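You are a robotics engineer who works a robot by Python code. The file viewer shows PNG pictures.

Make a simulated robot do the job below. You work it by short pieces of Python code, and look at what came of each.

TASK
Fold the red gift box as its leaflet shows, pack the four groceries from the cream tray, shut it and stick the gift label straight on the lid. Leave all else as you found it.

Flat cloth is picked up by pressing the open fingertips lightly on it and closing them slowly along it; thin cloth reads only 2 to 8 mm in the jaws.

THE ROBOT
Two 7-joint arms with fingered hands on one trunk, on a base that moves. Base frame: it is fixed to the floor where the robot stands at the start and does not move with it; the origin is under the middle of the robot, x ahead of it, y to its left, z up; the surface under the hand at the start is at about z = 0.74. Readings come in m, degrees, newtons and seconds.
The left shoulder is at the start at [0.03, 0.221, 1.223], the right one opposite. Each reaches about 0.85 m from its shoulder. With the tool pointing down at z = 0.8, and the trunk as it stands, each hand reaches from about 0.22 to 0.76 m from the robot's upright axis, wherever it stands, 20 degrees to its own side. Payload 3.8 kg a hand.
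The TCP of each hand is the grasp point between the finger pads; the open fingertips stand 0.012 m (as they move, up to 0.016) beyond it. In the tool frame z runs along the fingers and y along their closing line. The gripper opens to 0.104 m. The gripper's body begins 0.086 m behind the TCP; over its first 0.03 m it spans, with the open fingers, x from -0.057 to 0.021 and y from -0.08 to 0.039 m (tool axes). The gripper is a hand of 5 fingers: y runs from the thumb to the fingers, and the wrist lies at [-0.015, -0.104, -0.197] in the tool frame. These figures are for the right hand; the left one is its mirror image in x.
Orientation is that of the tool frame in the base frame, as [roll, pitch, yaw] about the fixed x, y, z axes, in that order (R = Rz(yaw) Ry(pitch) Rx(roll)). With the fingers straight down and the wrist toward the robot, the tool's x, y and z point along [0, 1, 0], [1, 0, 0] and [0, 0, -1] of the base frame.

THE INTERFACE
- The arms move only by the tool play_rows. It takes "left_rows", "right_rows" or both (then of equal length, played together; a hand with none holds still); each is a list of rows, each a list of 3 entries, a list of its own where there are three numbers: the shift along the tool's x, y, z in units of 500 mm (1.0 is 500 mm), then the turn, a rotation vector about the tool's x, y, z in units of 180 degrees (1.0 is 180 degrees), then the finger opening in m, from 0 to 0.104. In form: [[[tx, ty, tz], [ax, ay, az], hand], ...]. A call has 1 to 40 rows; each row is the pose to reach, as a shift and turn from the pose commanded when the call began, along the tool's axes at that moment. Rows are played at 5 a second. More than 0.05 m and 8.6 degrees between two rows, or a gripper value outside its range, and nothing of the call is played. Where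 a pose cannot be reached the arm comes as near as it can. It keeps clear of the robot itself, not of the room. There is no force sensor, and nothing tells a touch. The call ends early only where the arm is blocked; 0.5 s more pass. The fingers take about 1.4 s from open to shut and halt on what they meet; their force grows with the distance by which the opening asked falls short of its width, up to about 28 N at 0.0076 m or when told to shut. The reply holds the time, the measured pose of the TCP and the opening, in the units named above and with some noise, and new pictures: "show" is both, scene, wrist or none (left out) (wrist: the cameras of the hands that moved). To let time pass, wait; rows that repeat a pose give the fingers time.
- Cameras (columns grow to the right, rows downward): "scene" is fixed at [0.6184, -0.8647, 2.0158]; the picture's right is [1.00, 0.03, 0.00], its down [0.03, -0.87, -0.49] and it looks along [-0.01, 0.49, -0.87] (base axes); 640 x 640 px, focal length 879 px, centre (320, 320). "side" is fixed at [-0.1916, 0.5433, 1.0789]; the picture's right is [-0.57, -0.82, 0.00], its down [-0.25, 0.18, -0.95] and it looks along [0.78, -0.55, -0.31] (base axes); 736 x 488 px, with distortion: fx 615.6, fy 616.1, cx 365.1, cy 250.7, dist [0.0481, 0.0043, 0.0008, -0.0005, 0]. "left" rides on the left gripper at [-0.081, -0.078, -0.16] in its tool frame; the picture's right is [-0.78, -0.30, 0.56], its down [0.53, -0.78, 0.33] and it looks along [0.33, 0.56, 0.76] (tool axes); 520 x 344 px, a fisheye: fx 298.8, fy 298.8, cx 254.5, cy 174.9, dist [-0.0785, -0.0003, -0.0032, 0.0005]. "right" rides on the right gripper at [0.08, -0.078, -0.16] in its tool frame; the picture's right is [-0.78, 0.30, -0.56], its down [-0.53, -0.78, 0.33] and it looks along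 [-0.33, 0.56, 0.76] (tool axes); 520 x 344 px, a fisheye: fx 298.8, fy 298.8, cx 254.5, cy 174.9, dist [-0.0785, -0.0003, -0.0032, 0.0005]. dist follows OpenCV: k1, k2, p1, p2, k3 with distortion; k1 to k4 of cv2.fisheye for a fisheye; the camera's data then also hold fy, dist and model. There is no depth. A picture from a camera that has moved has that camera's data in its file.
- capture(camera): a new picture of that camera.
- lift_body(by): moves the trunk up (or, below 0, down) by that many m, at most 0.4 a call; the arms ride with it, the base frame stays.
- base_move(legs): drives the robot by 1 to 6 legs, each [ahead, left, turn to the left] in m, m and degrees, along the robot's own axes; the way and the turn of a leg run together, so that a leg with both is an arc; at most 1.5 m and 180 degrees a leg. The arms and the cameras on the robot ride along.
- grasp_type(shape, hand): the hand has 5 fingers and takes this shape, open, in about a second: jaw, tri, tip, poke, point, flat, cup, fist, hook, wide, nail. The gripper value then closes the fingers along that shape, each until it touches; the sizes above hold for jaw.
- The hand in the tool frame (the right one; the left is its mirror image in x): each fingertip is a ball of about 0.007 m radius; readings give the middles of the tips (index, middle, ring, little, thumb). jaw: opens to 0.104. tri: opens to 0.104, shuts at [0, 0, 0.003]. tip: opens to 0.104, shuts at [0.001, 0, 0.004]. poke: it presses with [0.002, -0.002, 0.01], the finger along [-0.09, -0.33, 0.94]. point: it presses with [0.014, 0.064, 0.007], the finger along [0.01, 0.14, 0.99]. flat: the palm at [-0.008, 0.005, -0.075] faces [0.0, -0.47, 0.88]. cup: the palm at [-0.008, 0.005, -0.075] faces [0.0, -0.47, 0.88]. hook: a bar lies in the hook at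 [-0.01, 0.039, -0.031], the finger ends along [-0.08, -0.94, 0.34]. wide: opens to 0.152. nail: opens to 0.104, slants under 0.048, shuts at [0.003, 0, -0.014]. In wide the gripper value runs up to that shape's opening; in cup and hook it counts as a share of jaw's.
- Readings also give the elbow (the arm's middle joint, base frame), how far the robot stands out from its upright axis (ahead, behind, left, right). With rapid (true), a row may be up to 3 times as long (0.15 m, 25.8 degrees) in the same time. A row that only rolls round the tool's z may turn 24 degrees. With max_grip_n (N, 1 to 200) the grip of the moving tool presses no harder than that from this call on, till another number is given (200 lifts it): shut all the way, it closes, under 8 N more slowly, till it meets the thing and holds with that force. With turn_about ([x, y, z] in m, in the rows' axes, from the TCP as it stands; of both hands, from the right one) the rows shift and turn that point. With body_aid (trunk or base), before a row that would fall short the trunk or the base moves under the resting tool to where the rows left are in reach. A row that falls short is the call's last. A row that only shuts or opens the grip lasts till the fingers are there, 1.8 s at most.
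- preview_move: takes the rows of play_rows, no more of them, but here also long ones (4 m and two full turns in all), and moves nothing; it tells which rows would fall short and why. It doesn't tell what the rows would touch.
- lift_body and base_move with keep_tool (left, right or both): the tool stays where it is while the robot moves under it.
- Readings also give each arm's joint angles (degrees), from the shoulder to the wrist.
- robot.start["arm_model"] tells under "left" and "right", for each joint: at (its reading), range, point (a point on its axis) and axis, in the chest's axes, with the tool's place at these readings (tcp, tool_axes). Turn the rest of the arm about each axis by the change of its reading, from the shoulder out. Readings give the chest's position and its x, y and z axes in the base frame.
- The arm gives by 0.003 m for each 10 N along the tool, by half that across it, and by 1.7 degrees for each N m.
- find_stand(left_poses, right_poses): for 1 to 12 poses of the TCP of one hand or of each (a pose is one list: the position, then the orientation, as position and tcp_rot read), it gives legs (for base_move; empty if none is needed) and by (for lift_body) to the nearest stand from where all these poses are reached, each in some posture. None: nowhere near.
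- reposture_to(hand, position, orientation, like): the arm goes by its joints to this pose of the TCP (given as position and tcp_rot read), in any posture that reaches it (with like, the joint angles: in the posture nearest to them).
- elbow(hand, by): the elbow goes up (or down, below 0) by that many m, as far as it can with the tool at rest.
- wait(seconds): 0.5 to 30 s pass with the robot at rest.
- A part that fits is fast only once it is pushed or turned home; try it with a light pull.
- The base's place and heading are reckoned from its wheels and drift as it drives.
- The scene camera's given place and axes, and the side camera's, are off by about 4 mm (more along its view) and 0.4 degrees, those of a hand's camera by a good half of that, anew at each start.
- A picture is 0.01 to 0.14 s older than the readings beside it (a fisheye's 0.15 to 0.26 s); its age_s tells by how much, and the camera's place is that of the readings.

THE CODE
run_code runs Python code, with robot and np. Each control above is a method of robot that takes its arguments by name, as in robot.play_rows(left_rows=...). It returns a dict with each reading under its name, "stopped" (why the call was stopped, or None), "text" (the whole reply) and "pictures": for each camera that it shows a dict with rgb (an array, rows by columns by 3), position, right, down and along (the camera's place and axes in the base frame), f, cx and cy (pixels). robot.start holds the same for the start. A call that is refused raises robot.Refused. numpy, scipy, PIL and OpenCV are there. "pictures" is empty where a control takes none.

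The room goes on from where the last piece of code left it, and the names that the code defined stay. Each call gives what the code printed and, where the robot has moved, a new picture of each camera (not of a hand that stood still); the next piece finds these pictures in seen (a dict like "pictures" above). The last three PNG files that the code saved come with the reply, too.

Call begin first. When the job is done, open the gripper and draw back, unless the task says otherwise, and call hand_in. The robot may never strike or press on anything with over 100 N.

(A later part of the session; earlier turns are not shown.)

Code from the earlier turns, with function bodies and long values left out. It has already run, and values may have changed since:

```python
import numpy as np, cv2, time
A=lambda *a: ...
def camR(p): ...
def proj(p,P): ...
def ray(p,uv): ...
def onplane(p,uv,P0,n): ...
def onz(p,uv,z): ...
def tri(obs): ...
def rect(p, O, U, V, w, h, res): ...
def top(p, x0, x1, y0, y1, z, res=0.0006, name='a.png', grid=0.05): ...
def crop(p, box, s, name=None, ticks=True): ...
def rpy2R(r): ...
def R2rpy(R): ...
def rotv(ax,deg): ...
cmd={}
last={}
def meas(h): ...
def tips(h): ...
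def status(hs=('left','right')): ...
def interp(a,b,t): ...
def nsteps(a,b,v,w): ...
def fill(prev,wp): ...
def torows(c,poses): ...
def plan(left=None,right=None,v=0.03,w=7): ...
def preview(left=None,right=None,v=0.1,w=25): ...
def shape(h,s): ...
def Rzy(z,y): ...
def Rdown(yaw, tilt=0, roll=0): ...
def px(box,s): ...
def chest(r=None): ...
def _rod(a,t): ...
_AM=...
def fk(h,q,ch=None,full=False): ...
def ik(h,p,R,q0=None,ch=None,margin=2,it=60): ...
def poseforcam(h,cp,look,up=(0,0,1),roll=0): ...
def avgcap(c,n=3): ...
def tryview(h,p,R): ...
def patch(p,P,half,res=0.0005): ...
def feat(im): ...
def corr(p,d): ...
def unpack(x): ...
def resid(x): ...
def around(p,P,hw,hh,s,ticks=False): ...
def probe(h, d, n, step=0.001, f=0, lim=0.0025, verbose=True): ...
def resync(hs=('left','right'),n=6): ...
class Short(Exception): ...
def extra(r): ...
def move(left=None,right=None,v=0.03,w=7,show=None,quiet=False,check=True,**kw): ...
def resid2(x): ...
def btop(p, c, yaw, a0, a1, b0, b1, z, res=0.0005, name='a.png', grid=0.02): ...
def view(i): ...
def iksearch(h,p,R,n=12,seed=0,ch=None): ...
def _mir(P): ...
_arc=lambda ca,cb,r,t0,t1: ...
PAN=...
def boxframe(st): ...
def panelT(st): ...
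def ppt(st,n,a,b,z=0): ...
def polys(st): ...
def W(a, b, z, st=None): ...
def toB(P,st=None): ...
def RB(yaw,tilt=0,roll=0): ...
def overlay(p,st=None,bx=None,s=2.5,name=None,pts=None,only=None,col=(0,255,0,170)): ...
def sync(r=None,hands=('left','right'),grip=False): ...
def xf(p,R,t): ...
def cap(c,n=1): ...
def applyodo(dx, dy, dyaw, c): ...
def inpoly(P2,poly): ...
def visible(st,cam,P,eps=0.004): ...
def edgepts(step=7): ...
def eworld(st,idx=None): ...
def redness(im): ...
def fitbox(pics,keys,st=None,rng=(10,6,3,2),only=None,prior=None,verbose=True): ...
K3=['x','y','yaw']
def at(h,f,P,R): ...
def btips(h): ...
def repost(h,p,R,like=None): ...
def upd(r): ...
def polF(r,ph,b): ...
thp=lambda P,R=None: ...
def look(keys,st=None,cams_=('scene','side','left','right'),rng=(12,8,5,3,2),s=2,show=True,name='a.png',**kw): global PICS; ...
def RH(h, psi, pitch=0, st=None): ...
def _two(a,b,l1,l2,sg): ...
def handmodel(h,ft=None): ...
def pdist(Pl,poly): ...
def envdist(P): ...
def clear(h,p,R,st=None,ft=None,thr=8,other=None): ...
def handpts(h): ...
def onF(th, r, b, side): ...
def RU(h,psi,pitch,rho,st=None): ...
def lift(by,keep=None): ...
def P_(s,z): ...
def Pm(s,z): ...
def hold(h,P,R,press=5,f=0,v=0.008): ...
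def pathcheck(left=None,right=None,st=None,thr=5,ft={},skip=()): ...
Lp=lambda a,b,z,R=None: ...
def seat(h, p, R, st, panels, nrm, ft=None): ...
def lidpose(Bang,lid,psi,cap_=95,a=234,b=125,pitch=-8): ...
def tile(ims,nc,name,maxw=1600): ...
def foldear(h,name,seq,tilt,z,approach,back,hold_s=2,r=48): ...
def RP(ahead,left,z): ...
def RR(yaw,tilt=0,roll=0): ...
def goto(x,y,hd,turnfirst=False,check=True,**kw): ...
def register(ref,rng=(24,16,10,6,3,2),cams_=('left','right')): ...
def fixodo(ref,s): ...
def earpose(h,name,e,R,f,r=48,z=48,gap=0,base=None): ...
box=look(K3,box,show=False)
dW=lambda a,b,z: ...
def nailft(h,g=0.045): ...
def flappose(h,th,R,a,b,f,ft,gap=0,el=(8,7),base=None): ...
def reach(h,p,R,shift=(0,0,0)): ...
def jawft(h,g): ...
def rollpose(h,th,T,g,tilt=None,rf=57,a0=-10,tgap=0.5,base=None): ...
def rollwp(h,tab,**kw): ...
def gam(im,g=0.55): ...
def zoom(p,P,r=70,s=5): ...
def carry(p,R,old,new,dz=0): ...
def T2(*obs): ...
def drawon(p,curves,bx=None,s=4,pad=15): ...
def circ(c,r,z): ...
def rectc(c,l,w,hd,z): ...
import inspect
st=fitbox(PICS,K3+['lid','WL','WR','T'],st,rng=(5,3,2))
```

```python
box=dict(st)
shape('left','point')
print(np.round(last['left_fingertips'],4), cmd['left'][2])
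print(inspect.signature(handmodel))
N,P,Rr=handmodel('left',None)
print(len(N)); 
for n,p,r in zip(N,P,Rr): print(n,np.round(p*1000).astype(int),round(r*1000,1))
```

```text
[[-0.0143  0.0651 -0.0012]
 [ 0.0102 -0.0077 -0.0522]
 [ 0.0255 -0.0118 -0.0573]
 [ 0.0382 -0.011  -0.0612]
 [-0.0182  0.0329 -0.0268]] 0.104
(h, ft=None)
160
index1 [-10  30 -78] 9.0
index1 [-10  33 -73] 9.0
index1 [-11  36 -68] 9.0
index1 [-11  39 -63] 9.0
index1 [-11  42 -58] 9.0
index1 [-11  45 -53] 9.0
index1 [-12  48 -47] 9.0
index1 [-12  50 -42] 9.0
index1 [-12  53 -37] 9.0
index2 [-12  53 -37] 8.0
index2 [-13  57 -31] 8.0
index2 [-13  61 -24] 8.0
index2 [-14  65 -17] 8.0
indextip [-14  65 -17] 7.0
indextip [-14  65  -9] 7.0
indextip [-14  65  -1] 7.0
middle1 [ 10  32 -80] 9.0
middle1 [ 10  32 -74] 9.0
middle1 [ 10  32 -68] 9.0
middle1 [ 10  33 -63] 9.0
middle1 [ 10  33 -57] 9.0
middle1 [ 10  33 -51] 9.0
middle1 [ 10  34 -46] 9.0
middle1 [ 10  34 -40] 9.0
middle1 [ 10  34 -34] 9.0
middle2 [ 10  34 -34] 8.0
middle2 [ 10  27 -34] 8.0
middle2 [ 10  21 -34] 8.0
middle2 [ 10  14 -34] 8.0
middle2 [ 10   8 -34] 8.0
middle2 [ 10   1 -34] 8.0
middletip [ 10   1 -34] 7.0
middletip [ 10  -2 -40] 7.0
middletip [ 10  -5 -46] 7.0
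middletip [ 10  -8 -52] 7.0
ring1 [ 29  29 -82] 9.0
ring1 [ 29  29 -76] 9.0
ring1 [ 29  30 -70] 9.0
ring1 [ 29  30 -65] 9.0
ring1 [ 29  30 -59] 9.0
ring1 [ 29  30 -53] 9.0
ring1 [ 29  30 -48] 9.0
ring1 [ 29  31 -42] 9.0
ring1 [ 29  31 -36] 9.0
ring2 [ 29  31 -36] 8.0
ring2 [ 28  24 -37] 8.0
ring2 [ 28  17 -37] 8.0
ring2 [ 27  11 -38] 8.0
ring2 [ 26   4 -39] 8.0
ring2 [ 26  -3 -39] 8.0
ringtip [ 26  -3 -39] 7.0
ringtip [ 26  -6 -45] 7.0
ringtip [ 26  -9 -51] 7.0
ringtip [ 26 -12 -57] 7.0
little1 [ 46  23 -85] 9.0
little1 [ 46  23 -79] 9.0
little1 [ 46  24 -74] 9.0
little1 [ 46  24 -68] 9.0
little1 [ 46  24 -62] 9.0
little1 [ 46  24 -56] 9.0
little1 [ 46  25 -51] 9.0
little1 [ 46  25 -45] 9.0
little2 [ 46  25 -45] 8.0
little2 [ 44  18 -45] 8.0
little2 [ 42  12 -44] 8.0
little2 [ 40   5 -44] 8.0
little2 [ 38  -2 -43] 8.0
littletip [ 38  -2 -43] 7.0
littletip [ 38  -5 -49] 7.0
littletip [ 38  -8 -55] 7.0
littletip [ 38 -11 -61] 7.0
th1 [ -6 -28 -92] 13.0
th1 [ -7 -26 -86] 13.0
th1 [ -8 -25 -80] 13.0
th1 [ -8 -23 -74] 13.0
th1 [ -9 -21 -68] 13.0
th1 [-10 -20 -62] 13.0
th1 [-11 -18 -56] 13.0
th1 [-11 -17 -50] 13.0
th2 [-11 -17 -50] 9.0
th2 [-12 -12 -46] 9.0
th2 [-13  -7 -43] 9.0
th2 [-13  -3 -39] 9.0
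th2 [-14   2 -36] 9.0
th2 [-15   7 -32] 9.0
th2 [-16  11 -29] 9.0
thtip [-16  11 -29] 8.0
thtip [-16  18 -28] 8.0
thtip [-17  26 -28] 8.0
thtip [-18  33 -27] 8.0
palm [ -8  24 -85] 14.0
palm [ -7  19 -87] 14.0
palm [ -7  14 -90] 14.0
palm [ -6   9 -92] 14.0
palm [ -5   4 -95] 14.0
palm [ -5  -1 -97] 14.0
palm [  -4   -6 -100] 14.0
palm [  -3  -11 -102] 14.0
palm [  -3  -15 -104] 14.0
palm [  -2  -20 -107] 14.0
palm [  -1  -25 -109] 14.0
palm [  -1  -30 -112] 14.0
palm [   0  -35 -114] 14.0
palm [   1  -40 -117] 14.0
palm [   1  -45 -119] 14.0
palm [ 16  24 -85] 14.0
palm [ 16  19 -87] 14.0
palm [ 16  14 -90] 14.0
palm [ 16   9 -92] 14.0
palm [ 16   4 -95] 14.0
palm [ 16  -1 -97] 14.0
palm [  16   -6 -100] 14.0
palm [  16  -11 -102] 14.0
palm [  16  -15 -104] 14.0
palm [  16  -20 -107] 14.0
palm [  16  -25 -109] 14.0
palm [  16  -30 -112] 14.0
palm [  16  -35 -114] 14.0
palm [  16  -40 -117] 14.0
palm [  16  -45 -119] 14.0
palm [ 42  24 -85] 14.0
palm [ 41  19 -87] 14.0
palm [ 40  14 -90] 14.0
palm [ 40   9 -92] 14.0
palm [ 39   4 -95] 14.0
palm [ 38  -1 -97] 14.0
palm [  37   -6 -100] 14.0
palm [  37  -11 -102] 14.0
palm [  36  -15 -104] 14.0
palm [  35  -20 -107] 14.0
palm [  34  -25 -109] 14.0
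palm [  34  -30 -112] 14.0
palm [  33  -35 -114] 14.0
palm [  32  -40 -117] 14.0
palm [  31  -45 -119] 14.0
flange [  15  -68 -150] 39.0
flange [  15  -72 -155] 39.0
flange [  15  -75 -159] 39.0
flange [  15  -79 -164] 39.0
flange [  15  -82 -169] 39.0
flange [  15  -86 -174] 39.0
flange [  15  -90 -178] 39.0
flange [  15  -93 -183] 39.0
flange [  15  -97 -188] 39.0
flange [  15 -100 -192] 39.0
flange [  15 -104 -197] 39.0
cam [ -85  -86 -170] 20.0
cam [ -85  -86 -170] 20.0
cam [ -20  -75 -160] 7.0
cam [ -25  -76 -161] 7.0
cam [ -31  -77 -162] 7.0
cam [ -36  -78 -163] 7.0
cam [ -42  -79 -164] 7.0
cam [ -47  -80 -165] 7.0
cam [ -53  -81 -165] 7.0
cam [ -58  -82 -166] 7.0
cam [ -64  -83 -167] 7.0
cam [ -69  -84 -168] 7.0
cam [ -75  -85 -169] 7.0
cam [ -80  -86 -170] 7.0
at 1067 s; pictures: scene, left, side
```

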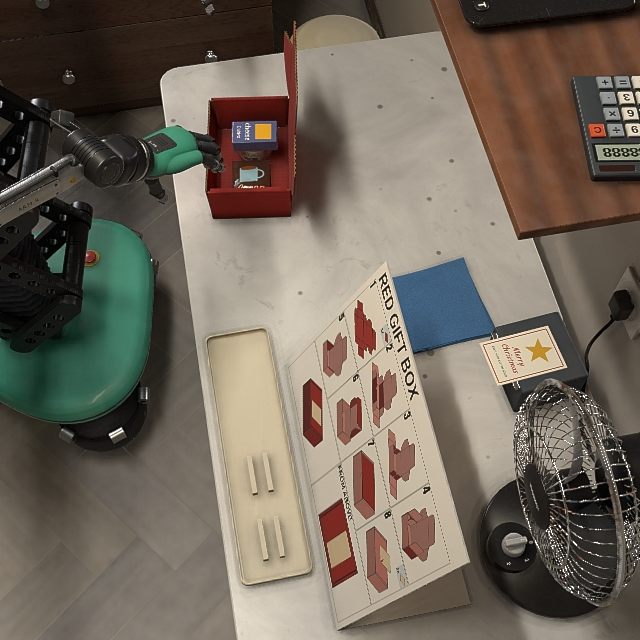

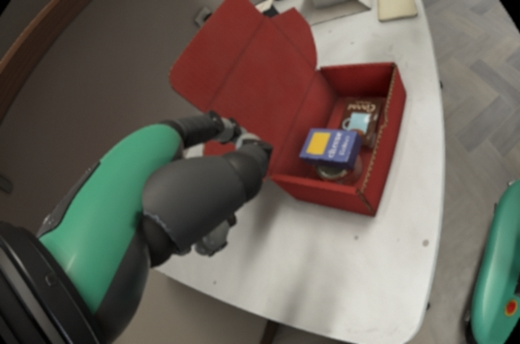

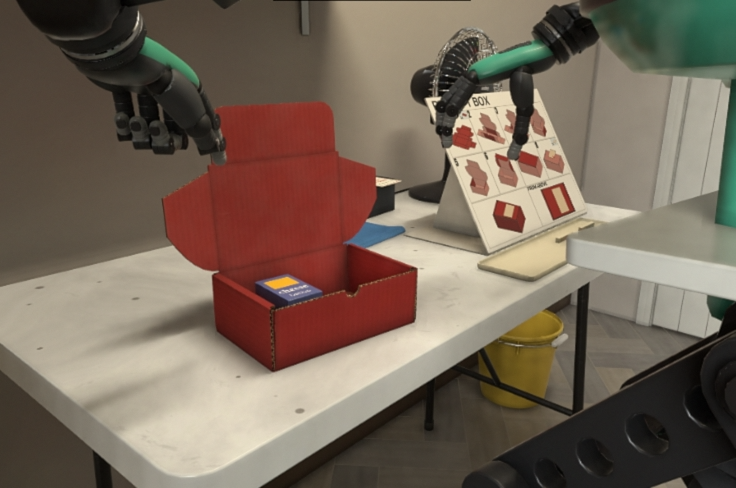

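```python
FTP=A(last['left_fingertips']).copy()
def S(**kw): d=dict(box); d.update(kw); return d
def supp(L,psi=30,pitch=0,fa=260,b=40,off=8.6):
    s_=S(lid=L); lean=L+box['B']-90
    R=rotv(dW(0,1,0),-lean+1e-9)@RU('left',psi,pitch,0)
    return ppt(s_,'lid',fa,b,off)-R@FTP[0],R
G=0.07
def push(L,T,yaw=20,tilt=20,fa=333,b=30,roll=0):
    s_=S(lid=L,T=T); R=RB(yaw,tilt,roll); ft=jawft('right',G)
    p=ppt(s_,'T',fa,b,-8.6)-R@ft[0]
    return p,R
for psi,pitch in [(30,0),(30,10),(30,-10),(40,0),(40,-10),(20,-10)]:
    p,R=supp(20,psi,pitch)
    print(psi,pitch,np.round(toB(p+R@A(0.015,-0.104,-0.197))),reach('left',p,R),clear('left',p,R,S(lid=20,T=100),FTP,thr=10))
for L,T in [(-5,4),(20,10),(20,40),(20,70),(20,100)]:
    p,R=push(L,T); print(L,T,np.round(toB(p+R@jawft('right',G)[0])),reach('right',p,R),clear('right',p,R,S(lid=L,T=T),jawft('right',G),thr=12,other=supp(20)))
```

```text
30 0 [-196.  125.   77.] ([-7, -15, -1, 83, 132, -41, -65], 0.0002) F:palm+5 | lid:indextip+0,index2+7 | T:th2-5,thtip-4,index1+0 | ML:palm+8 | IL:palm+8
30 10 [-208.  127.  109.] ([9, 28, -49, 93, 68, 34, 33], 0.0) lid:indextip+0,index2+7 | T:index1-10,th2-10,thtip-9
30 -10 [-182.  118.   46.] ([-2, -14, -1, 72, 143, -51, -69], 0.0001) F:palm-12 | lid:indextip+0,index2+7 | T:th2+0,thtip+0,indextip+8 | ML:palm+6 | IL:palm+6
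40 0 [-207.   81.   73.] ([13, 20, -56, 81, 65, 52, 41], 0.0001) F:palm+4 | lid:indextip+0,index2+10 | T:th2-5,thtip-4,index1-1
40 -10 [-191.   75.   43.] ([-2, -21, 2, 69, 149, -53, -80], 0.0) F:palm-12 | lid:indextip+0,index2+9 | T:th2+0,thtip+1,indextip+8
20 -10 [-165.  159.   52.] ([1, -3, -7, 73, 144, -51, -62], 0.0001) F:palm-11 | FL:palm-8 | lid:indextip+0,index2+5 | T:th2+0,thtip+1,indextip+8 | SL:palm-8 | ML:palm-11,little1+7 | IL:palm-11,little1+7
-5 4 [ 96.  30. 264.] ([66, 32, -72, 105, 23, -61, 57], 0.0002) T:index2-1,indextip+0,middletip+6
20 10 [  9.  30. 255.] ([61, 38, -74, 123, 15, -70, 64], 0.0) T:indextip+0,middletip+6,index2+7
20 40 [-14.  30. 239.] ([57, 39, -76, 126, 11, -71, 66], 0.0) T:indextip+0,middletip+3,ringtip+10
20 70 [-27.  30. 213.] ([53, 39, -77, 126, 5, -70, 67], 0.0001) T:indextip+0,middletip+0,ringtip+5
20 100 [-24.  30. 185.] ([49, 38, -77, 123, 1, -67, 68], 0.0001) T:middletip-3,ringtip-2,indextip+0 | otherhand:indextip+5
at 1067 s; pictures: none, as the robot has not moved
```

```python
print(np.round(_AM['left']['rng']).tolist()); print(np.round(_AM['right']['rng']).tolist())
NL,PL,RL=handmodel('left',FTP); NL=A(NL) if False else np.array(NL)
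def mind(N,P,Rr,p,R,s_,panels,excl=()):
    T=panelT(s_); Q=P@R.T+p; keep=np.array([n not in excl for n in N]); out={}
    for n in panels:
        d=pdist((Q[keep]-T[n][1])@T[n][0],A(PAN[n][2])/1000)-Rr[keep]-0.0016
        i=d.argmin(); out[n]=(round(d[i]*1000,1),N[keep][i])
    return out
res=[]
for psi in (15,25,35,45):
  for pitch in (-10,0,10,20,30):
    for rho in (-60,-40,-20,0,20):
      for b in (40,60,75):
        R=RU('left',psi,pitch,rho); m=99; who=None
        for L,T in [(20,10),(15,100)]:
            s_=S(lid=L,T=T); p=ppt(s_,'lid',258,b,8.6)-R@FTP[0]
            o=mind(NL,PL,RL,p,R,s_,['F','lid','T','WL','ML','SL'],excl=('indextip',))
            k=min(o,key=lambda k:o[k][0])
            if o[k][0]<m: m=o[k][0]; who=(k,o[k][1],L,T)
        res.append((m,psi,pitch,rho,b,who))
res.sort(key=lambda r:-r[0])
for r in res[:25]:
    m,psi,pitch,rho,b,who=r; R=RU('left',psi,pitch,rho); p=ppt(S(lid=18),'lid',258,b,8.6)-R@FTP[0]
    print(r,np.round(toB(p+R@A(0.015,-0.104,-0.197))),reach('left',p,R))
```

```text
[[-66.0, 170.0], [-23.0, 147.0], [-147.0, 147.0], [2.0, 144.0], [-164.0, 164.0], [-115.0, 115.0], [-172.0, 172.0]]
[[-66.0, 170.0], [-23.0, 147.0], [-147.0, 147.0], [2.0, 144.0], [-164.0, 164.0], [-115.0, 115.0], [-172.0, 172.0]]
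(np.float64(6.2), 35, 0, -60, 75, ('T', np.str_('index2'), 15, 100)) [-131.  201.   22.] ([11, -5, 5, 56, 141, -68, -111], 0.0001)
(np.float64(6.2), 35, 0, -40, 75, ('T', np.str_('index2'), 15, 100)) [-173.  172.   52.] ([-1, -12, 6, 75, 135, -51, -91], 0.0)
(np.float64(5.4), 25, 0, -40, 60, ('lid', np.str_('index2'), 20, 10)) [-153.  191.   52.] ([3, -4, -1, 71, 138, -54, -85], 0.0)
(np.float64(5.4), 25, 0, -40, 75, ('lid', np.str_('index2'), 20, 10)) [-153.  206.   52.] ([2, -2, 0, 71, 139, -54, -84], 0.0)
(np.float64(5.0), 45, 0, -60, 75, ('ML', np.str_('th1'), 20, 10)) [-150.  172.   22.] ([24, 23, -61, 60, 48, 67, 24], 0.0001)
(np.float64(4.3), 35, 0, -60, 60, ('ML', np.str_('littletip'), 20, 10)) [-131.  186.   22.] ([11, -7, 5, 55, 141, -68, -112], 0.0002)
(np.float64(4.2), 25, 10, -60, 40, ('lid', np.str_('index2'), 20, 10)) [-117.  215.   58.] ([10, 2, -5, 65, 136, -59, -100], 0.0)
(np.float64(4.1), 25, -10, -20, 75, ('T', np.str_('thtip'), 15, 100)) [-180.  173.   65.] ([-4, -6, -1, 80, 139, -45, -65], 0.0)
(np.float64(4.1), 25, 10, -40, 75, ('T', np.str_('index2'), 15, 100)) [-162.  224.   88.] ([-2, 3, -3, 83, 131, -43, -77], 0.0)
(np.float64(3.8), 15, -10, -20, 60, ('lid', np.str_('index2'), 15, 100)) [-160.  193.   65.] ([0, 2, -7, 76, 142, -48, -59], 0.0)
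(np.float64(3.8), 15, -10, -20, 75, ('lid', np.str_('index2'), 15, 100)) [-160.  208.   65.] ([0, 4, -7, 76, 143, -49, -59], 0.0)
(np.float64(3.6), 35, 10, -60, 75, ('T', np.str_('index2'), 15, 100)) [-145.  222.   58.] ([3, -2, 3, 71, 134, -55, -103], 0.0001)
(np.float64(3.1), 25, 0, -60, 40, ('lid', np.str_('little1'), 15, 100)) [-107.  192.   22.] ([17, -2, -2, 47, 142, -72, -107], 0.0)
(np.float64(2.9), 15, 0, -40, 40, ('lid', np.str_('index2'), 20, 10)) [-128.  200.   52.] ([8, 2, -7, 65, 140, -58, -80], 0.0)
(np.float64(2.9), 15, 0, -40, 60, ('lid', np.str_('index2'), 20, 10)) [-128.  220.   52.] ([8, 5, -7, 65, 141, -59, -79], 0.0)
(np.float64(2.9), 15, 0, -40, 75, ('lid', np.str_('index2'), 20, 10)) [-128.  235.   52.] ([8, 6, -7, 65, 142, -59, -78], 0.0)
(np.float64(2.3), 35, 10, -60, 60, ('T', np.str_('index1'), 15, 100)) [-145.  207.   58.] ([3, -4, 3, 71, 132, -55, -104], 0.0001)
(np.float64(2.2), 35, 10, -40, 75, ('T', np.str_('index2'), 15, 100)) [-184.  188.   88.] ([17, 37, -58, 87, 61, 43, 26], 0.0001)
(np.float64(2.0), 15, 10, -40, 40, ('lid', np.str_('index2'), 20, 10)) [-133.  220.   88.] ([4, 8, -10, 77, 133, -47, -74], 0.0)
(np.float64(2.0), 15, 10, -40, 60, ('lid', np.str_('index2'), 20, 10)) [-133.  240.   88.] ([4, 10, -9, 77, 135, -48, -73], 0.0)
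(np.float64(2.0), 15, 10, -40, 75, ('lid', np.str_('index2'), 20, 10)) [-133.  255.   88.] ([4, 12, -8, 77, 136, -50, -73], 0.0)
(np.float64(2.0), 35, 0, -40, 60, ('SL', np.str_('palm'), 15, 100)) [-173.  157.   52.] ([21, 28, -61, 74, 54, 55, 35], 0.0)
(np.float64(2.0), 35, 10, -60, 40, ('T', np.str_('index1'), 15, 100)) [-145.  187.   58.] ([29, 32, -69, 71, 50, 55, 25], 0.0)
(np.float64(2.0), 45, 10, -60, 75, ('T', np.str_('index1'), 15, 100)) [-168.  189.   58.] ([18, 31, -56, 76, 50, 52, 17], 0.0)
(np.float64(1.3), 25, 10, -60, 60, ('WL', np.str_('little1'), 15, 100)) [-117.  235.   58.] ([9, 4, -4, 65, 137, -60, -99], 0.0002)
at 1067 s; pictures: none, as the robot has not moved
```

```python
RS=RU('left',25,10,-40)
def supp(L,fa=256,b=52,off=8.6,R=None):
    R=RS if R is None else R
    return ppt(S(lid=L),'lid',fa,b,off)-R@FTP[0],R
for L,T in [(-5,4),(20,10),(15,100)]:
    p,R=supp(L); print(L,T,np.round(toB(p+R@FTP[0])),np.round(toB(p+R@A(0.015,-0.104,-0.197))),reach('left',p,R),clear('left',p,R,S(lid=L,T=T),FTP,thr=14))
for yaw,tilt in [(3,20),(3,10),(8,25),(3,30)]:
  print('--',yaw,tilt)
  for L,T in [(-5,4),(20,10),(20,40),(18,70),(15,100)]:
    p,R=push(L,T,yaw,tilt,b=68); print(L,T,np.round(toB(p+R@jawft('right',G)[0])),reach('right',p,R),clear('right',p,R,S(lid=L,T=T),jawft('right',G),thr=12,other=supp(20)))
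```

```text
-5 4 [ 75.  52. 188.] [-117.  201.   93.] ([7, 0, -4, 74, 130, -42, -78], 0.0001) lid:indextip+0,index2+6,little1+9 | WL:little1+6,little2+7,ring1+10
20 10 [ 27.  52. 179.] [-165.  201.   84.] ([-2, 0, -4, 82, 130, -42, -79], 0.0) lid:indextip+0,index2+5 | T:index2+14
15 100 [ 36.  52. 183.] [-155.  201.   88.] ([-1, 0, -4, 81, 130, -42, -78], 0.0) lid:indextip+0,index2+5 | T:index1+2,index2+4,indextip+8
-- 3 20
-5 4 [ 96.  68. 264.] ([67, 16, -75, 97, 11, -81, 72], 0.0) T:index2-1,littletip-1,indextip+0
20 10 [  9.  68. 255.] ([61, 19, -78, 114, 5, -93, 77], 0.0) T:indextip+0,middletip+1,ringtip+4
20 40 [-14.  68. 239.] ([58, 19, -79, 117, 1, -95, 78], 0.0) T:indextip+0,middletip+1,ringtip+5
18 70 [-22.  68. 216.] ([54, 19, -80, 116, -3, -93, 79], 0.0) T:indextip+0,middletip+0,ringtip+4
15 100 [-14.  68. 193.] ([52, 19, -80, 113, -5, -90, 79], 0.0) T:indextip+0,middletip+0,ringtip+3 | otherhand:indextip+12
-- 3 10
-5 4 [ 96.  68. 264.] ([73, 14, -74, 92, 26, -83, 69], 0.0) T:indextip+0,middletip+1,index2+2
20 10 [  9.  68. 255.] ([68, 18, -76, 110, 22, -94, 76], 0.0001) T:indextip+0,middletip+1,ringtip+4
20 40 [-14.  68. 239.] ([65, 18, -77, 114, 18, -96, 78], 0.0) T:indextip+0,middletip+1,ringtip+5
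18 70 [-22.  68. 216.] ([61, 19, -79, 114, 14, -95, 78], 0.0) T:indextip+0,middletip+0,ringtip+4
15 100 [-14.  68. 193.] ([59, 19, -79, 111, 12, -92, 78], 0.0) T:indextip+0,middletip+0,ringtip+3 | otherhand:indextip+12
-- 8 25
-5 4 [ 96.  68. 264.] ([63, 20, -74, 101, 5, -74, 70], 0.0) T:index2-2,indextip-1,littletip+2
20 10 [  9.  68. 255.] ([58, 23, -77, 117, -2, -86, 74], 0.0) T:indextip+0,middletip+3,index2+6
20 40 [-14.  68. 239.] ([54, 23, -79, 119, -6, -87, 75], 0.0) T:indextip+0,middletip+2,ringtip+6
18 70 [-22.  68. 216.] ([50, 23, -80, 119, -10, -86, 76], 0.0) T:indextip+0,middletip+0,ringtip+5
15 100 [-14.  68. 193.] ([48, 23, -80, 115, -13, -82, 76], 0.0) T:middletip-1,indextip+0,ringtip+2 | otherhand:indextip+12
-- 3 30
-5 4 [ 96.  68. 264.] ([60, 16, -75, 100, -6, -78, 75], 0.0) T:littletip-4,index2-3,indextip-2
20 10 [  9.  68. 255.] ([54, 19, -79, 115, -12, -90, 77], 0.0) T:indextip+0,middletip+1,ringtip+3
20 40 [-14.  68. 239.] ([50, 20, -80, 117, -16, -91, 78], 0.0001) T:indextip+0,middletip+1,ringtip+4
18 70 [-22.  68. 216.] ([47, 20, -81, 116, -20, -90, 79], 0.0002) T:indextip+0,middletip+0,ringtip+4
15 100 [-14.  68. 193.] ([44, 20, -81, 112, -23, -86, 80], 0.0002) T:indextip+0,middletip+0,ringtip+4 | otherhand:indextip+12
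at 1067 s; pictures: none, as the robot has not moved
```

```python
def push(L,T,yaw=4,tilt=10,fa=None,b=68,off=8.6):
    if fa is None: fa=338-0.09*(L+T)
    s_=S(lid=L,T=T); R=RB(yaw,tilt,0); ft=jawft('right',G)
    return ppt(s_,'T',fa,b,-off)-R@ft[0],R
pS,RS_=supp(8,fa=259)
Lp=[(pS+dW(-60,130,70)/1 if False else pS+dW(-0.06,0.13,0.07),RS),(pS+dW(-0.02,0.05,0.01),RS),(pS,RS)]
print(dW(1,0,0))
pP,RP_=push(-4.8,4.7,off=15)
Rp=[(W(-90,-200,330),RB(30,10),G),(pP+A(0,0,0.045),RP_,G)]
pathcheck(left=Lp,ft={'left':FTP},thr=10)
print(preview(left=Lp))
pathcheck(right=Rp,ft={'right':jawft('right',G)},thr=10)
print(preview(right=Rp))
```

```text
[0.001  0.0001 0.    ]
check left {}
{'stopped': None, 'text': 'every row is in reach\nleft fingertips at the last pose, as now bent (base frame): [[0.493, 0.235, 0.928], [0.427, 0.268, 0.873], [0.43, 0.278, 0.861], [0.435, 0.287, 0.852], [0.455, 0.246, 0.916]]', 'every row is in reach': '', 'left fingertips at the last pose, as now bent (base frame)': [[0.493, 0.235, 0.928], [0.427, 0.268, 0.873], [0.43, 0.278, 0.861], [0.435, 0.287, 0.852], [0.455, 0.246, 0.916]], 'pictures': {}}
check right {}
{'stopped': None, 'text': 'every row is in reach\nright fingertips at the last pose, as now bent (base frame): [[0.546, 0.254, 1.053], [0.548, 0.237, 1.053], [0.551, 0.222, 1.057], [0.552, 0.206, 1.07], [0.464, 0.236, 1.039]]', 'every row is in reach': '', 'right fingertips at the last pose, as now bent (base frame)': [[0.546, 0.254, 1.053], [0.548, 0.237, 1.053], [0.551, 0.222, 1.057], [0.552, 0.206, 1.07], [0.464, 0.236, 1.039]], 'pictures': {}}
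at 1067 s; pictures: scene, side
```

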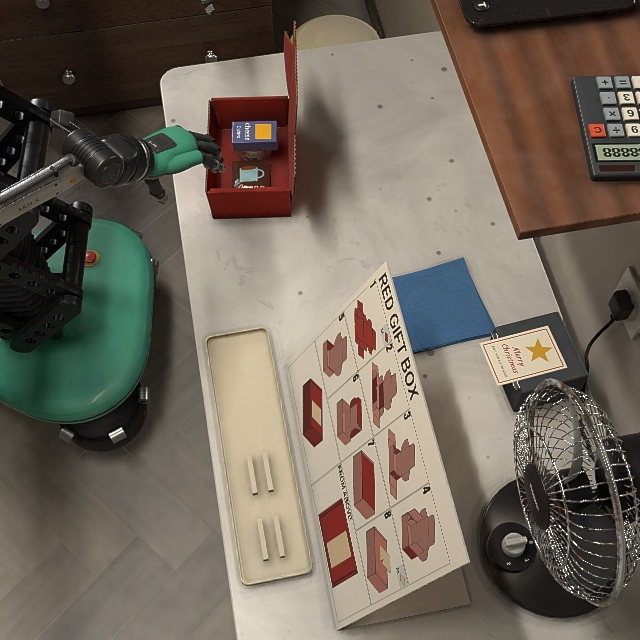

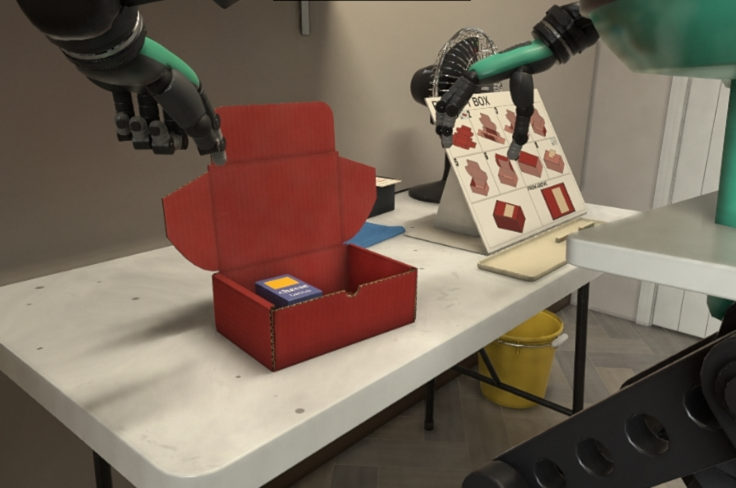

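```python
Lp=[(pS+dW(-60,130,60),RS),(pS+dW(-20,50,10),RS)]
pathcheck(left=Lp+[(pS,RS)],ft={'left':FTP},thr=10)
move(left=Lp)
move(left=[(pS,RS)],v=0.012)
print(btips('left')[0], np.round(toB(pS+RS@FTP[0]),1), np.round(toB(last['left_elbow']) ) if 'left_elbow' in last else [k for k in last])
pathcheck(right=Rp,ft={'right':jawft('right',G)},thr=10)
move(right=Rp,max_grip_n=28)
print(btips('right'))
```

```text
check left {}
L p [0.4332 0.2668 0.887 ] rpy [104.8  49.2  40.7] g 0.0961 err mm [ 0.3  2.2 -0.6] deg [-0.4 -0.1  0.1] J [-3, 10, -4, 86, 137, -41, -75]
L p [0.4552 0.2166 0.8759] rpy [105.   49.1  40.8] g 0.0961 err mm [-1.5  0.4 -1.7] deg [-0.3 -0.1  0. ] J [2, 4, -8, 80, 136, -39, -80]
[ 45.2  51.8 184.9] [ 48.9  52.  189.3] [-455.  242.  193.]
check right {}
R p [0.5072 0.2393 1.0491] rpy [170.3   0.1  98.4] g 0.0727 err mm [ 0.2  2.1 -2.1] deg [-0.1  0.3  0.1] J [82, 14, -77, 91, 35, -83, 69]
[[101.9  70.5 311.8]
 [104.   53.7 311.6]
 [105.2  36.6 315.8]
 [104.6  21.1 329.3]
 [ 18.7  58.4 299.2]]
at 1076 s; pictures: scene, right, left, side
```

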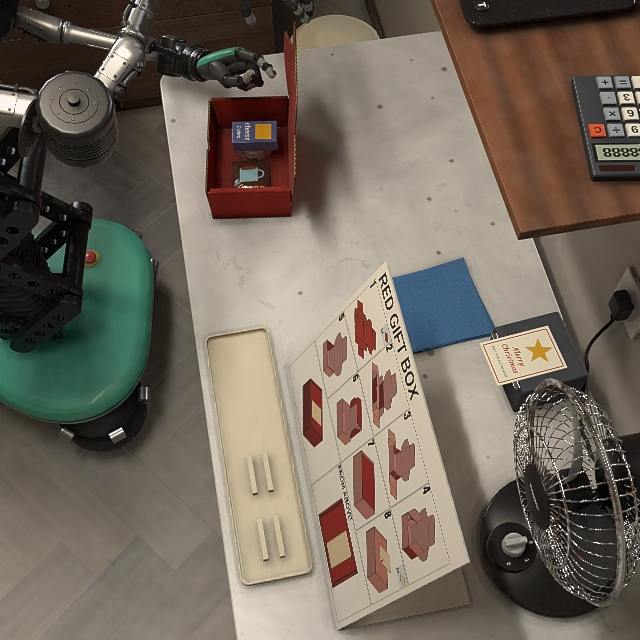

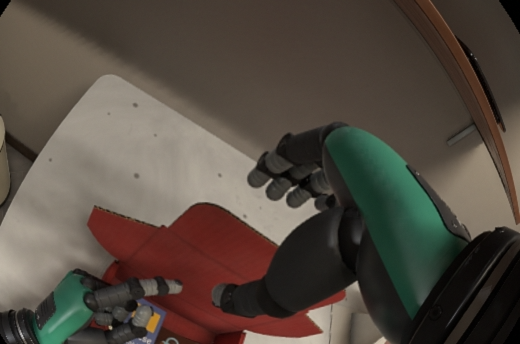

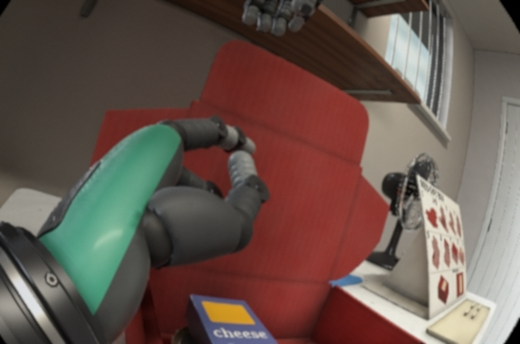

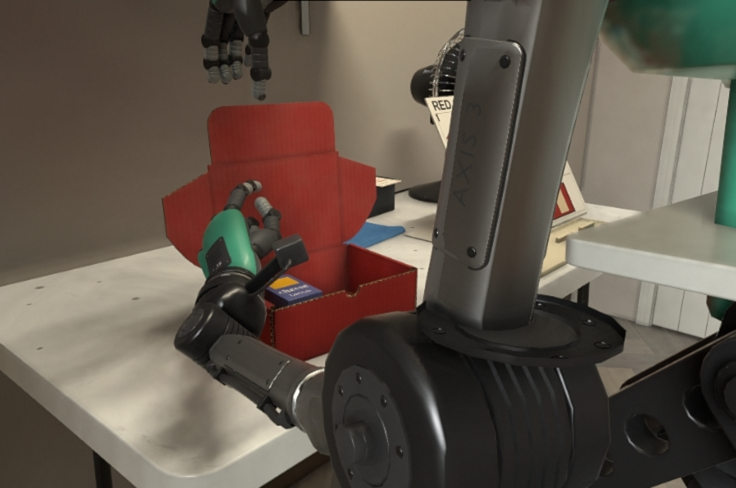

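```python
print(np.round(last['left_fingertips'],4)); print(np.round(last['right_fingertips'],4))
FTP=A(last['left_fingertips']).copy(); FTR=A(last['right_fingertips']).copy()
eL=(cmd['left'][0]+cmd['left'][1]@FTP[0])-tips('left')[0]; eR=(cmd['right'][0]+cmd['right'][1]@FTR[0])-tips('right')[0]
print(eL,eR)
def supp(L,fa=259,b=52,off=8.6):
    return ppt(S(lid=L),'lid',fa,b,off)-RS@FTP[0]+eL,RS
def push(L,T,yaw=4,tilt=10,fa=None,b=68,off=8.6):
    if fa is None: fa=338-0.09*(L+T)
    s_=S(lid=L,T=T); R=RB(yaw,tilt,0)
    return ppt(s_,'T',fa,b,-off)-R@FTR[0]+eR,R
move(left=[supp(8)],right=[push(-4.8,4.7,off=15)],v=0.012)
print(btips('left')[0],btips('right')[0])
seq=[(-4.8,4.7),(0,6),(4,8),(8,11)]
move(right=[push(L,T) for L,T in seq],v=0.004)
print(btips('left')[0],btips('right')[0],np.round(toB(ppt(S(lid=8,T=11),'T',336.3,68,-8.6)),1))
upd(robot.wait(seconds=0.5))
st=look(K3+['lid','T'],S(lid=8,T=11),rng=(6,4,3,2))
```

```text
[[-0.0138  0.0615 -0.0008]
 [ 0.0103 -0.0077 -0.0578]
 [ 0.0242 -0.0096 -0.0632]
 [ 0.0367 -0.0101 -0.0669]
 [-0.018   0.0309 -0.0266]]
[[ 0.0063  0.0416  0.0039]
 [-0.0106  0.0425  0.0042]
 [-0.0277  0.0431  0.0001]
 [-0.0432  0.0437 -0.0135]
 [ 0.0002 -0.0432  0.0022]]
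[ 0.0015 -0.0008  0.0018] [-0.0002 -0.0022  0.0024]
L p [0.4586 0.2179 0.8803] rpy [105.   49.1  40.8] g 0.0961 err mm [-1.7  1.3 -1.7] deg [-0.3 -0.1  0. ] J [2, 4, -8, 81, 136, -38, -80]
R p [0.5073 0.237  1.0061] rpy [170.    0.   98.5] g 0.0727 err mm [ 0.6  2.4 -2.4] deg [0.  0.  0.2] J [78, 16, -79, 92, 31, -80, 70]
[ 48.7  52.8 189.3] [101.8  68.3 269. ]
R p [0.452  0.2323 1.0051] rpy [170.    0.1  98.4] g 0.0728 err mm [ 0.9  1.9 -1.7] deg [-0.1 -0.   0.1] J [77, 18, -80, 104, 29, -87, 76]
[ 48.   51.4 189.2] [ 47.6  67.4 267.1] [ 45.7  68.  267.3]
fit {'x': 0.4514, 'y': 0.173, 'yaw': 4.2, 'lid': 7.5, 'T': 8.5} n [441, 264, 172, 162] med 0.36
at 1081 s; pictures: scene, right, left, side, a.png
```

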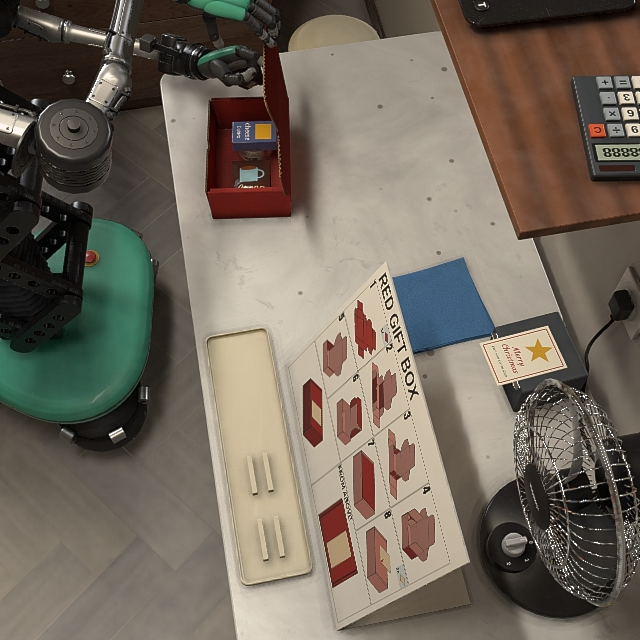

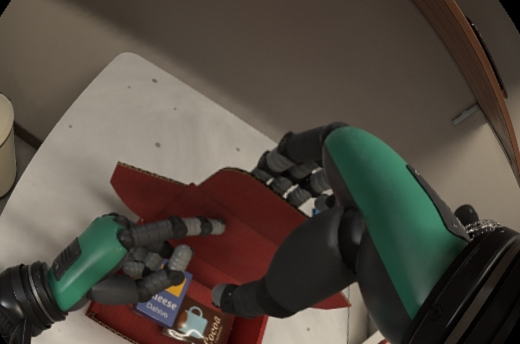

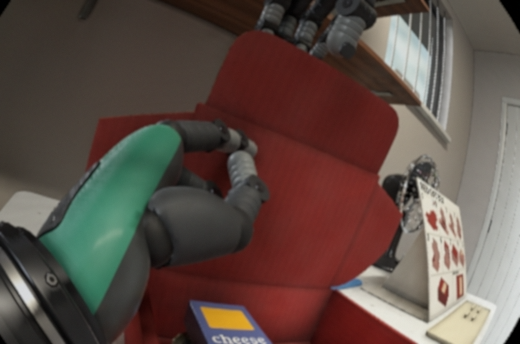

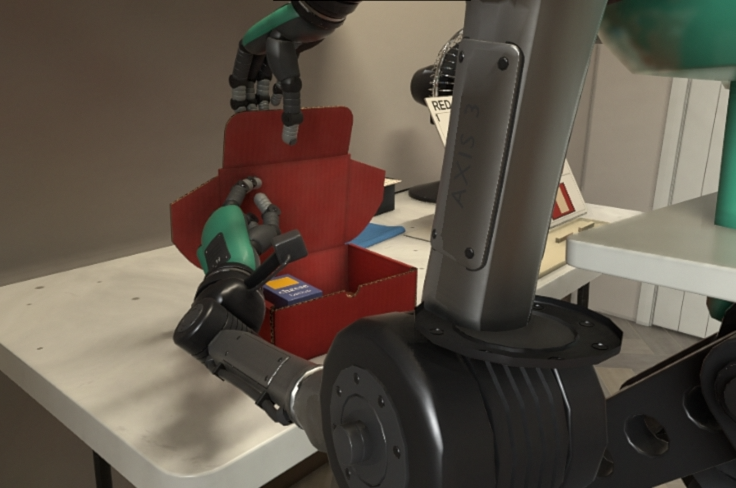

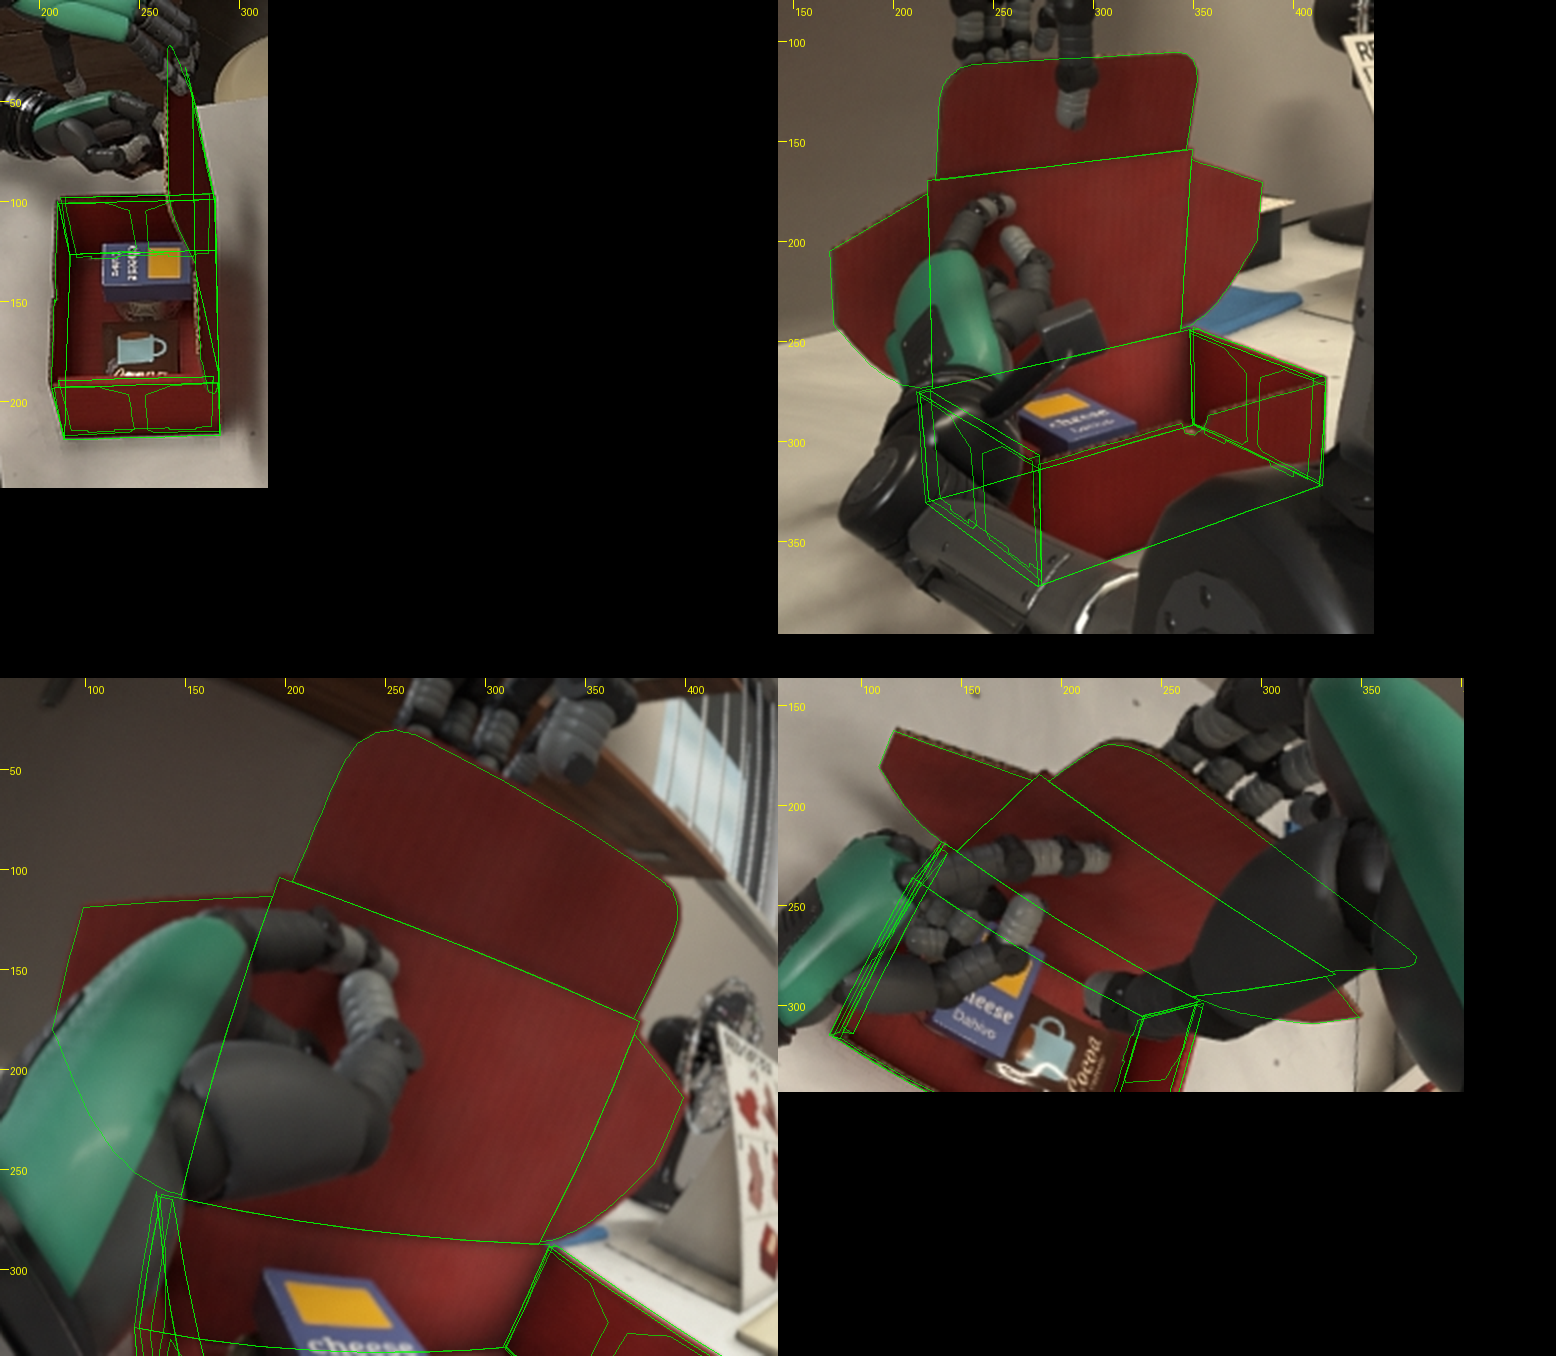

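```python
seq=[(10,16),(12,22),(15,29),(17,36),(18,45)]
move(left=[supp(L) for L,T in seq],right=[push(L,T) for L,T in seq],v=0.0035)
upd(robot.wait(seconds=0.5))
print(btips('left')[0],np.round(toB(ppt(S(lid=18),'lid',259,52,8.6)),1),btips('right')[0],np.round(toB(ppt(S(lid=18,T=45),'T',332.3,68,-8.6)),1))
print(np.round(last['left_fingertips'][0],4))
st=look(K3+['lid','T'],S(lid=19,T=40),rng=(8,6,4,3,2))
```

```text
L p [0.4391 0.2167 0.8735] rpy [105.   49.1  40.9] g 0.0 err mm [-2.   1.6 -3. ] deg [-0.3 -0.1  0.1] J [-2, 4, -7, 83, 136, -40, -81]
R p [0.3964 0.228  0.9773] rpy [169.7   0.   98.4] g 0.0718 err mm [ 2.   1.9 -0. ] deg [ 0.  -0.3  0.1] J [73, 20, -84, 114, 24, -92, 83]
[ 30.9  52.4 183.2] [ 29.6  52.  183.7] [-10.9  66.9 239.3] [-11.2  68.  237.8]
[-0.0138  0.0629  0.0002]
fit {'x': 0.4648, 'y': 0.1732, 'yaw': 6.9, 'lid': 21.8, 'T': 35.2} n [454, 303, 167, 233] med 0.44
at 1086 s; pictures: scene, right, left, side, a.png
```

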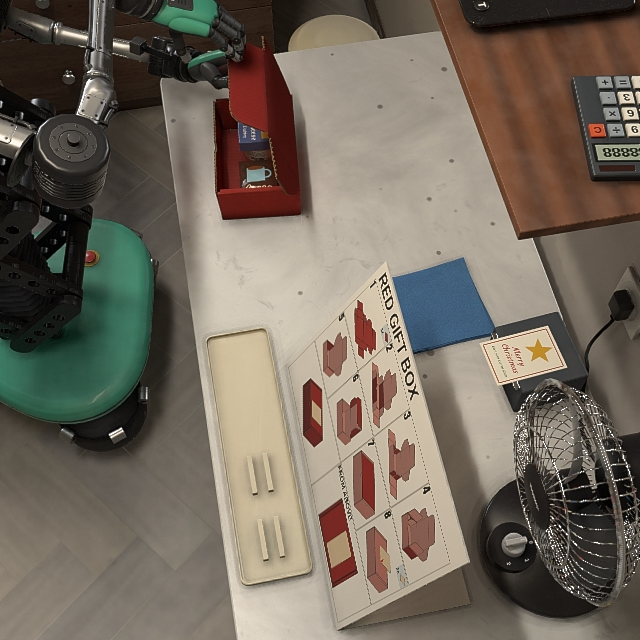

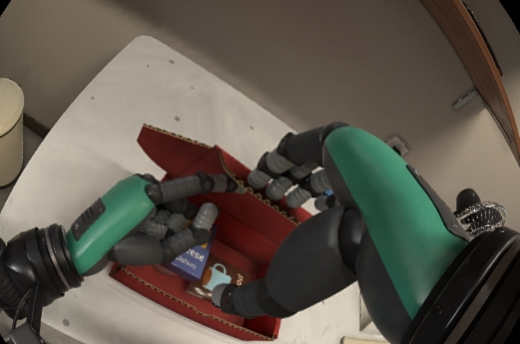

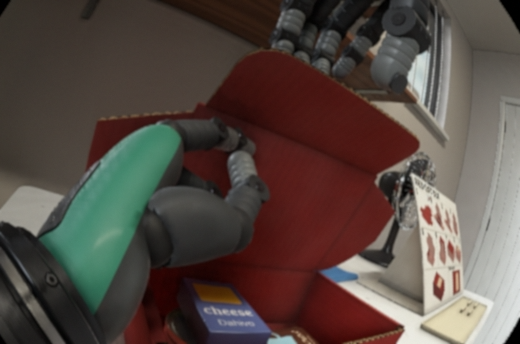

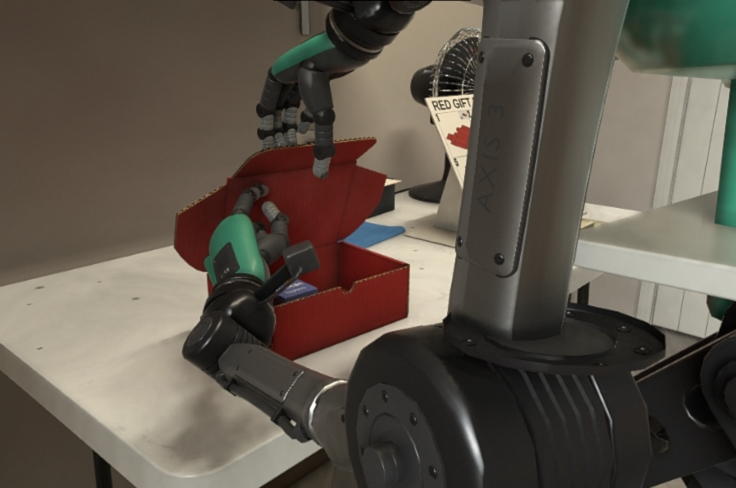

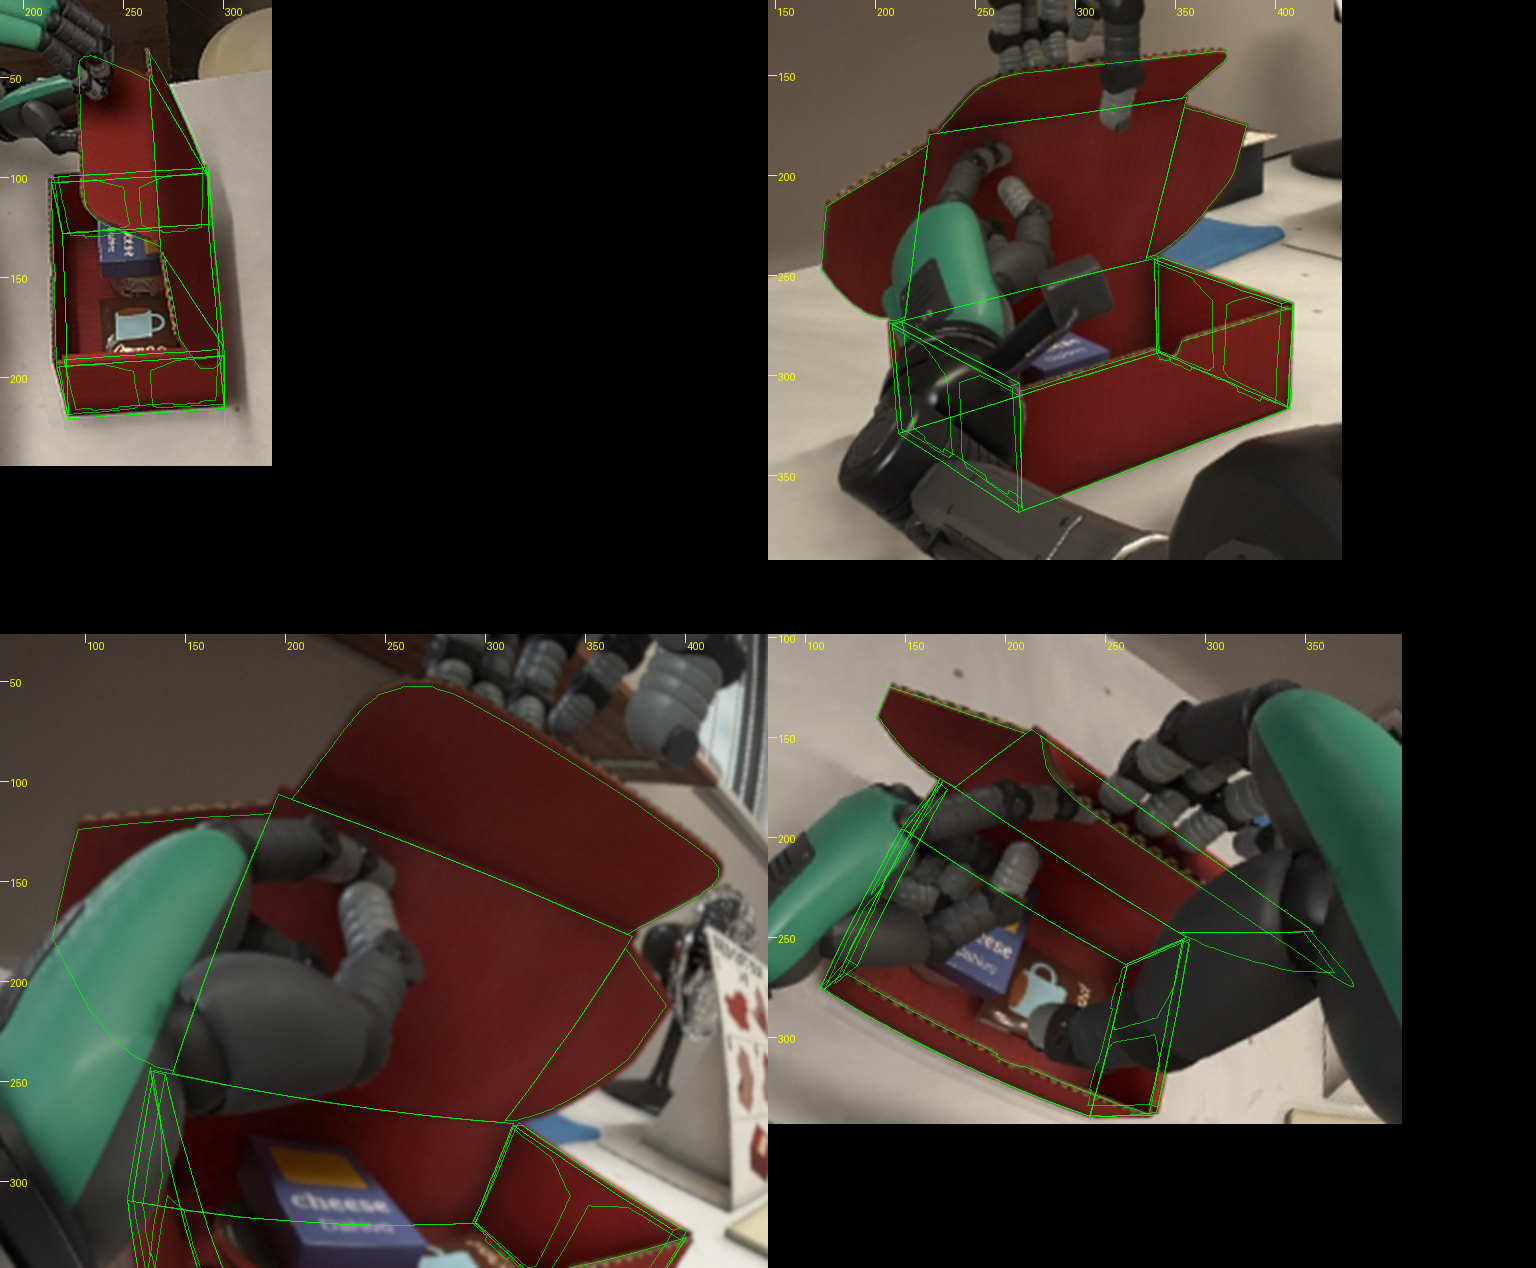

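```python
st=fitbox(PICS,K3+['lid','T','WL','WR','pitch','dz'],st,rng=(4,3,2))
def flat(st_,n,P):
    T=panelT(st_); return np.round((A(P)-T[n][1])@T[n][0]*1000,1)
print(flat(st,'lid',tips('left')[0]), flat(st,'T',tips('right')[:4]))
print(np.round(toB(ppt(st,'lid',259,52,8.6)),1), flat(st,'lid',ppt(st,'lid',259,52,8.6)))
```

```text
fit {'x': 0.4643, 'y': 0.1739, 'yaw': 6.8, 'lid': 21.8, 'T': 36.5, 'WL': 11.0, 'WR': 4.2, 'pitch': -0.1, 'dz': 0.002} n [460, 302, 196, 231] med 0.36
[260.2  52.3  10.4] [[335.   68.6  -5.5]
 [334.2  51.8  -8. ]
 [335.1  35.3 -11.2]
 [343.6  19.8 -21.7]]
[ 33.1  52.2 182.8] [259.   52.    8.6]
at 1086 s; pictures: none, as the robot has not moved
```

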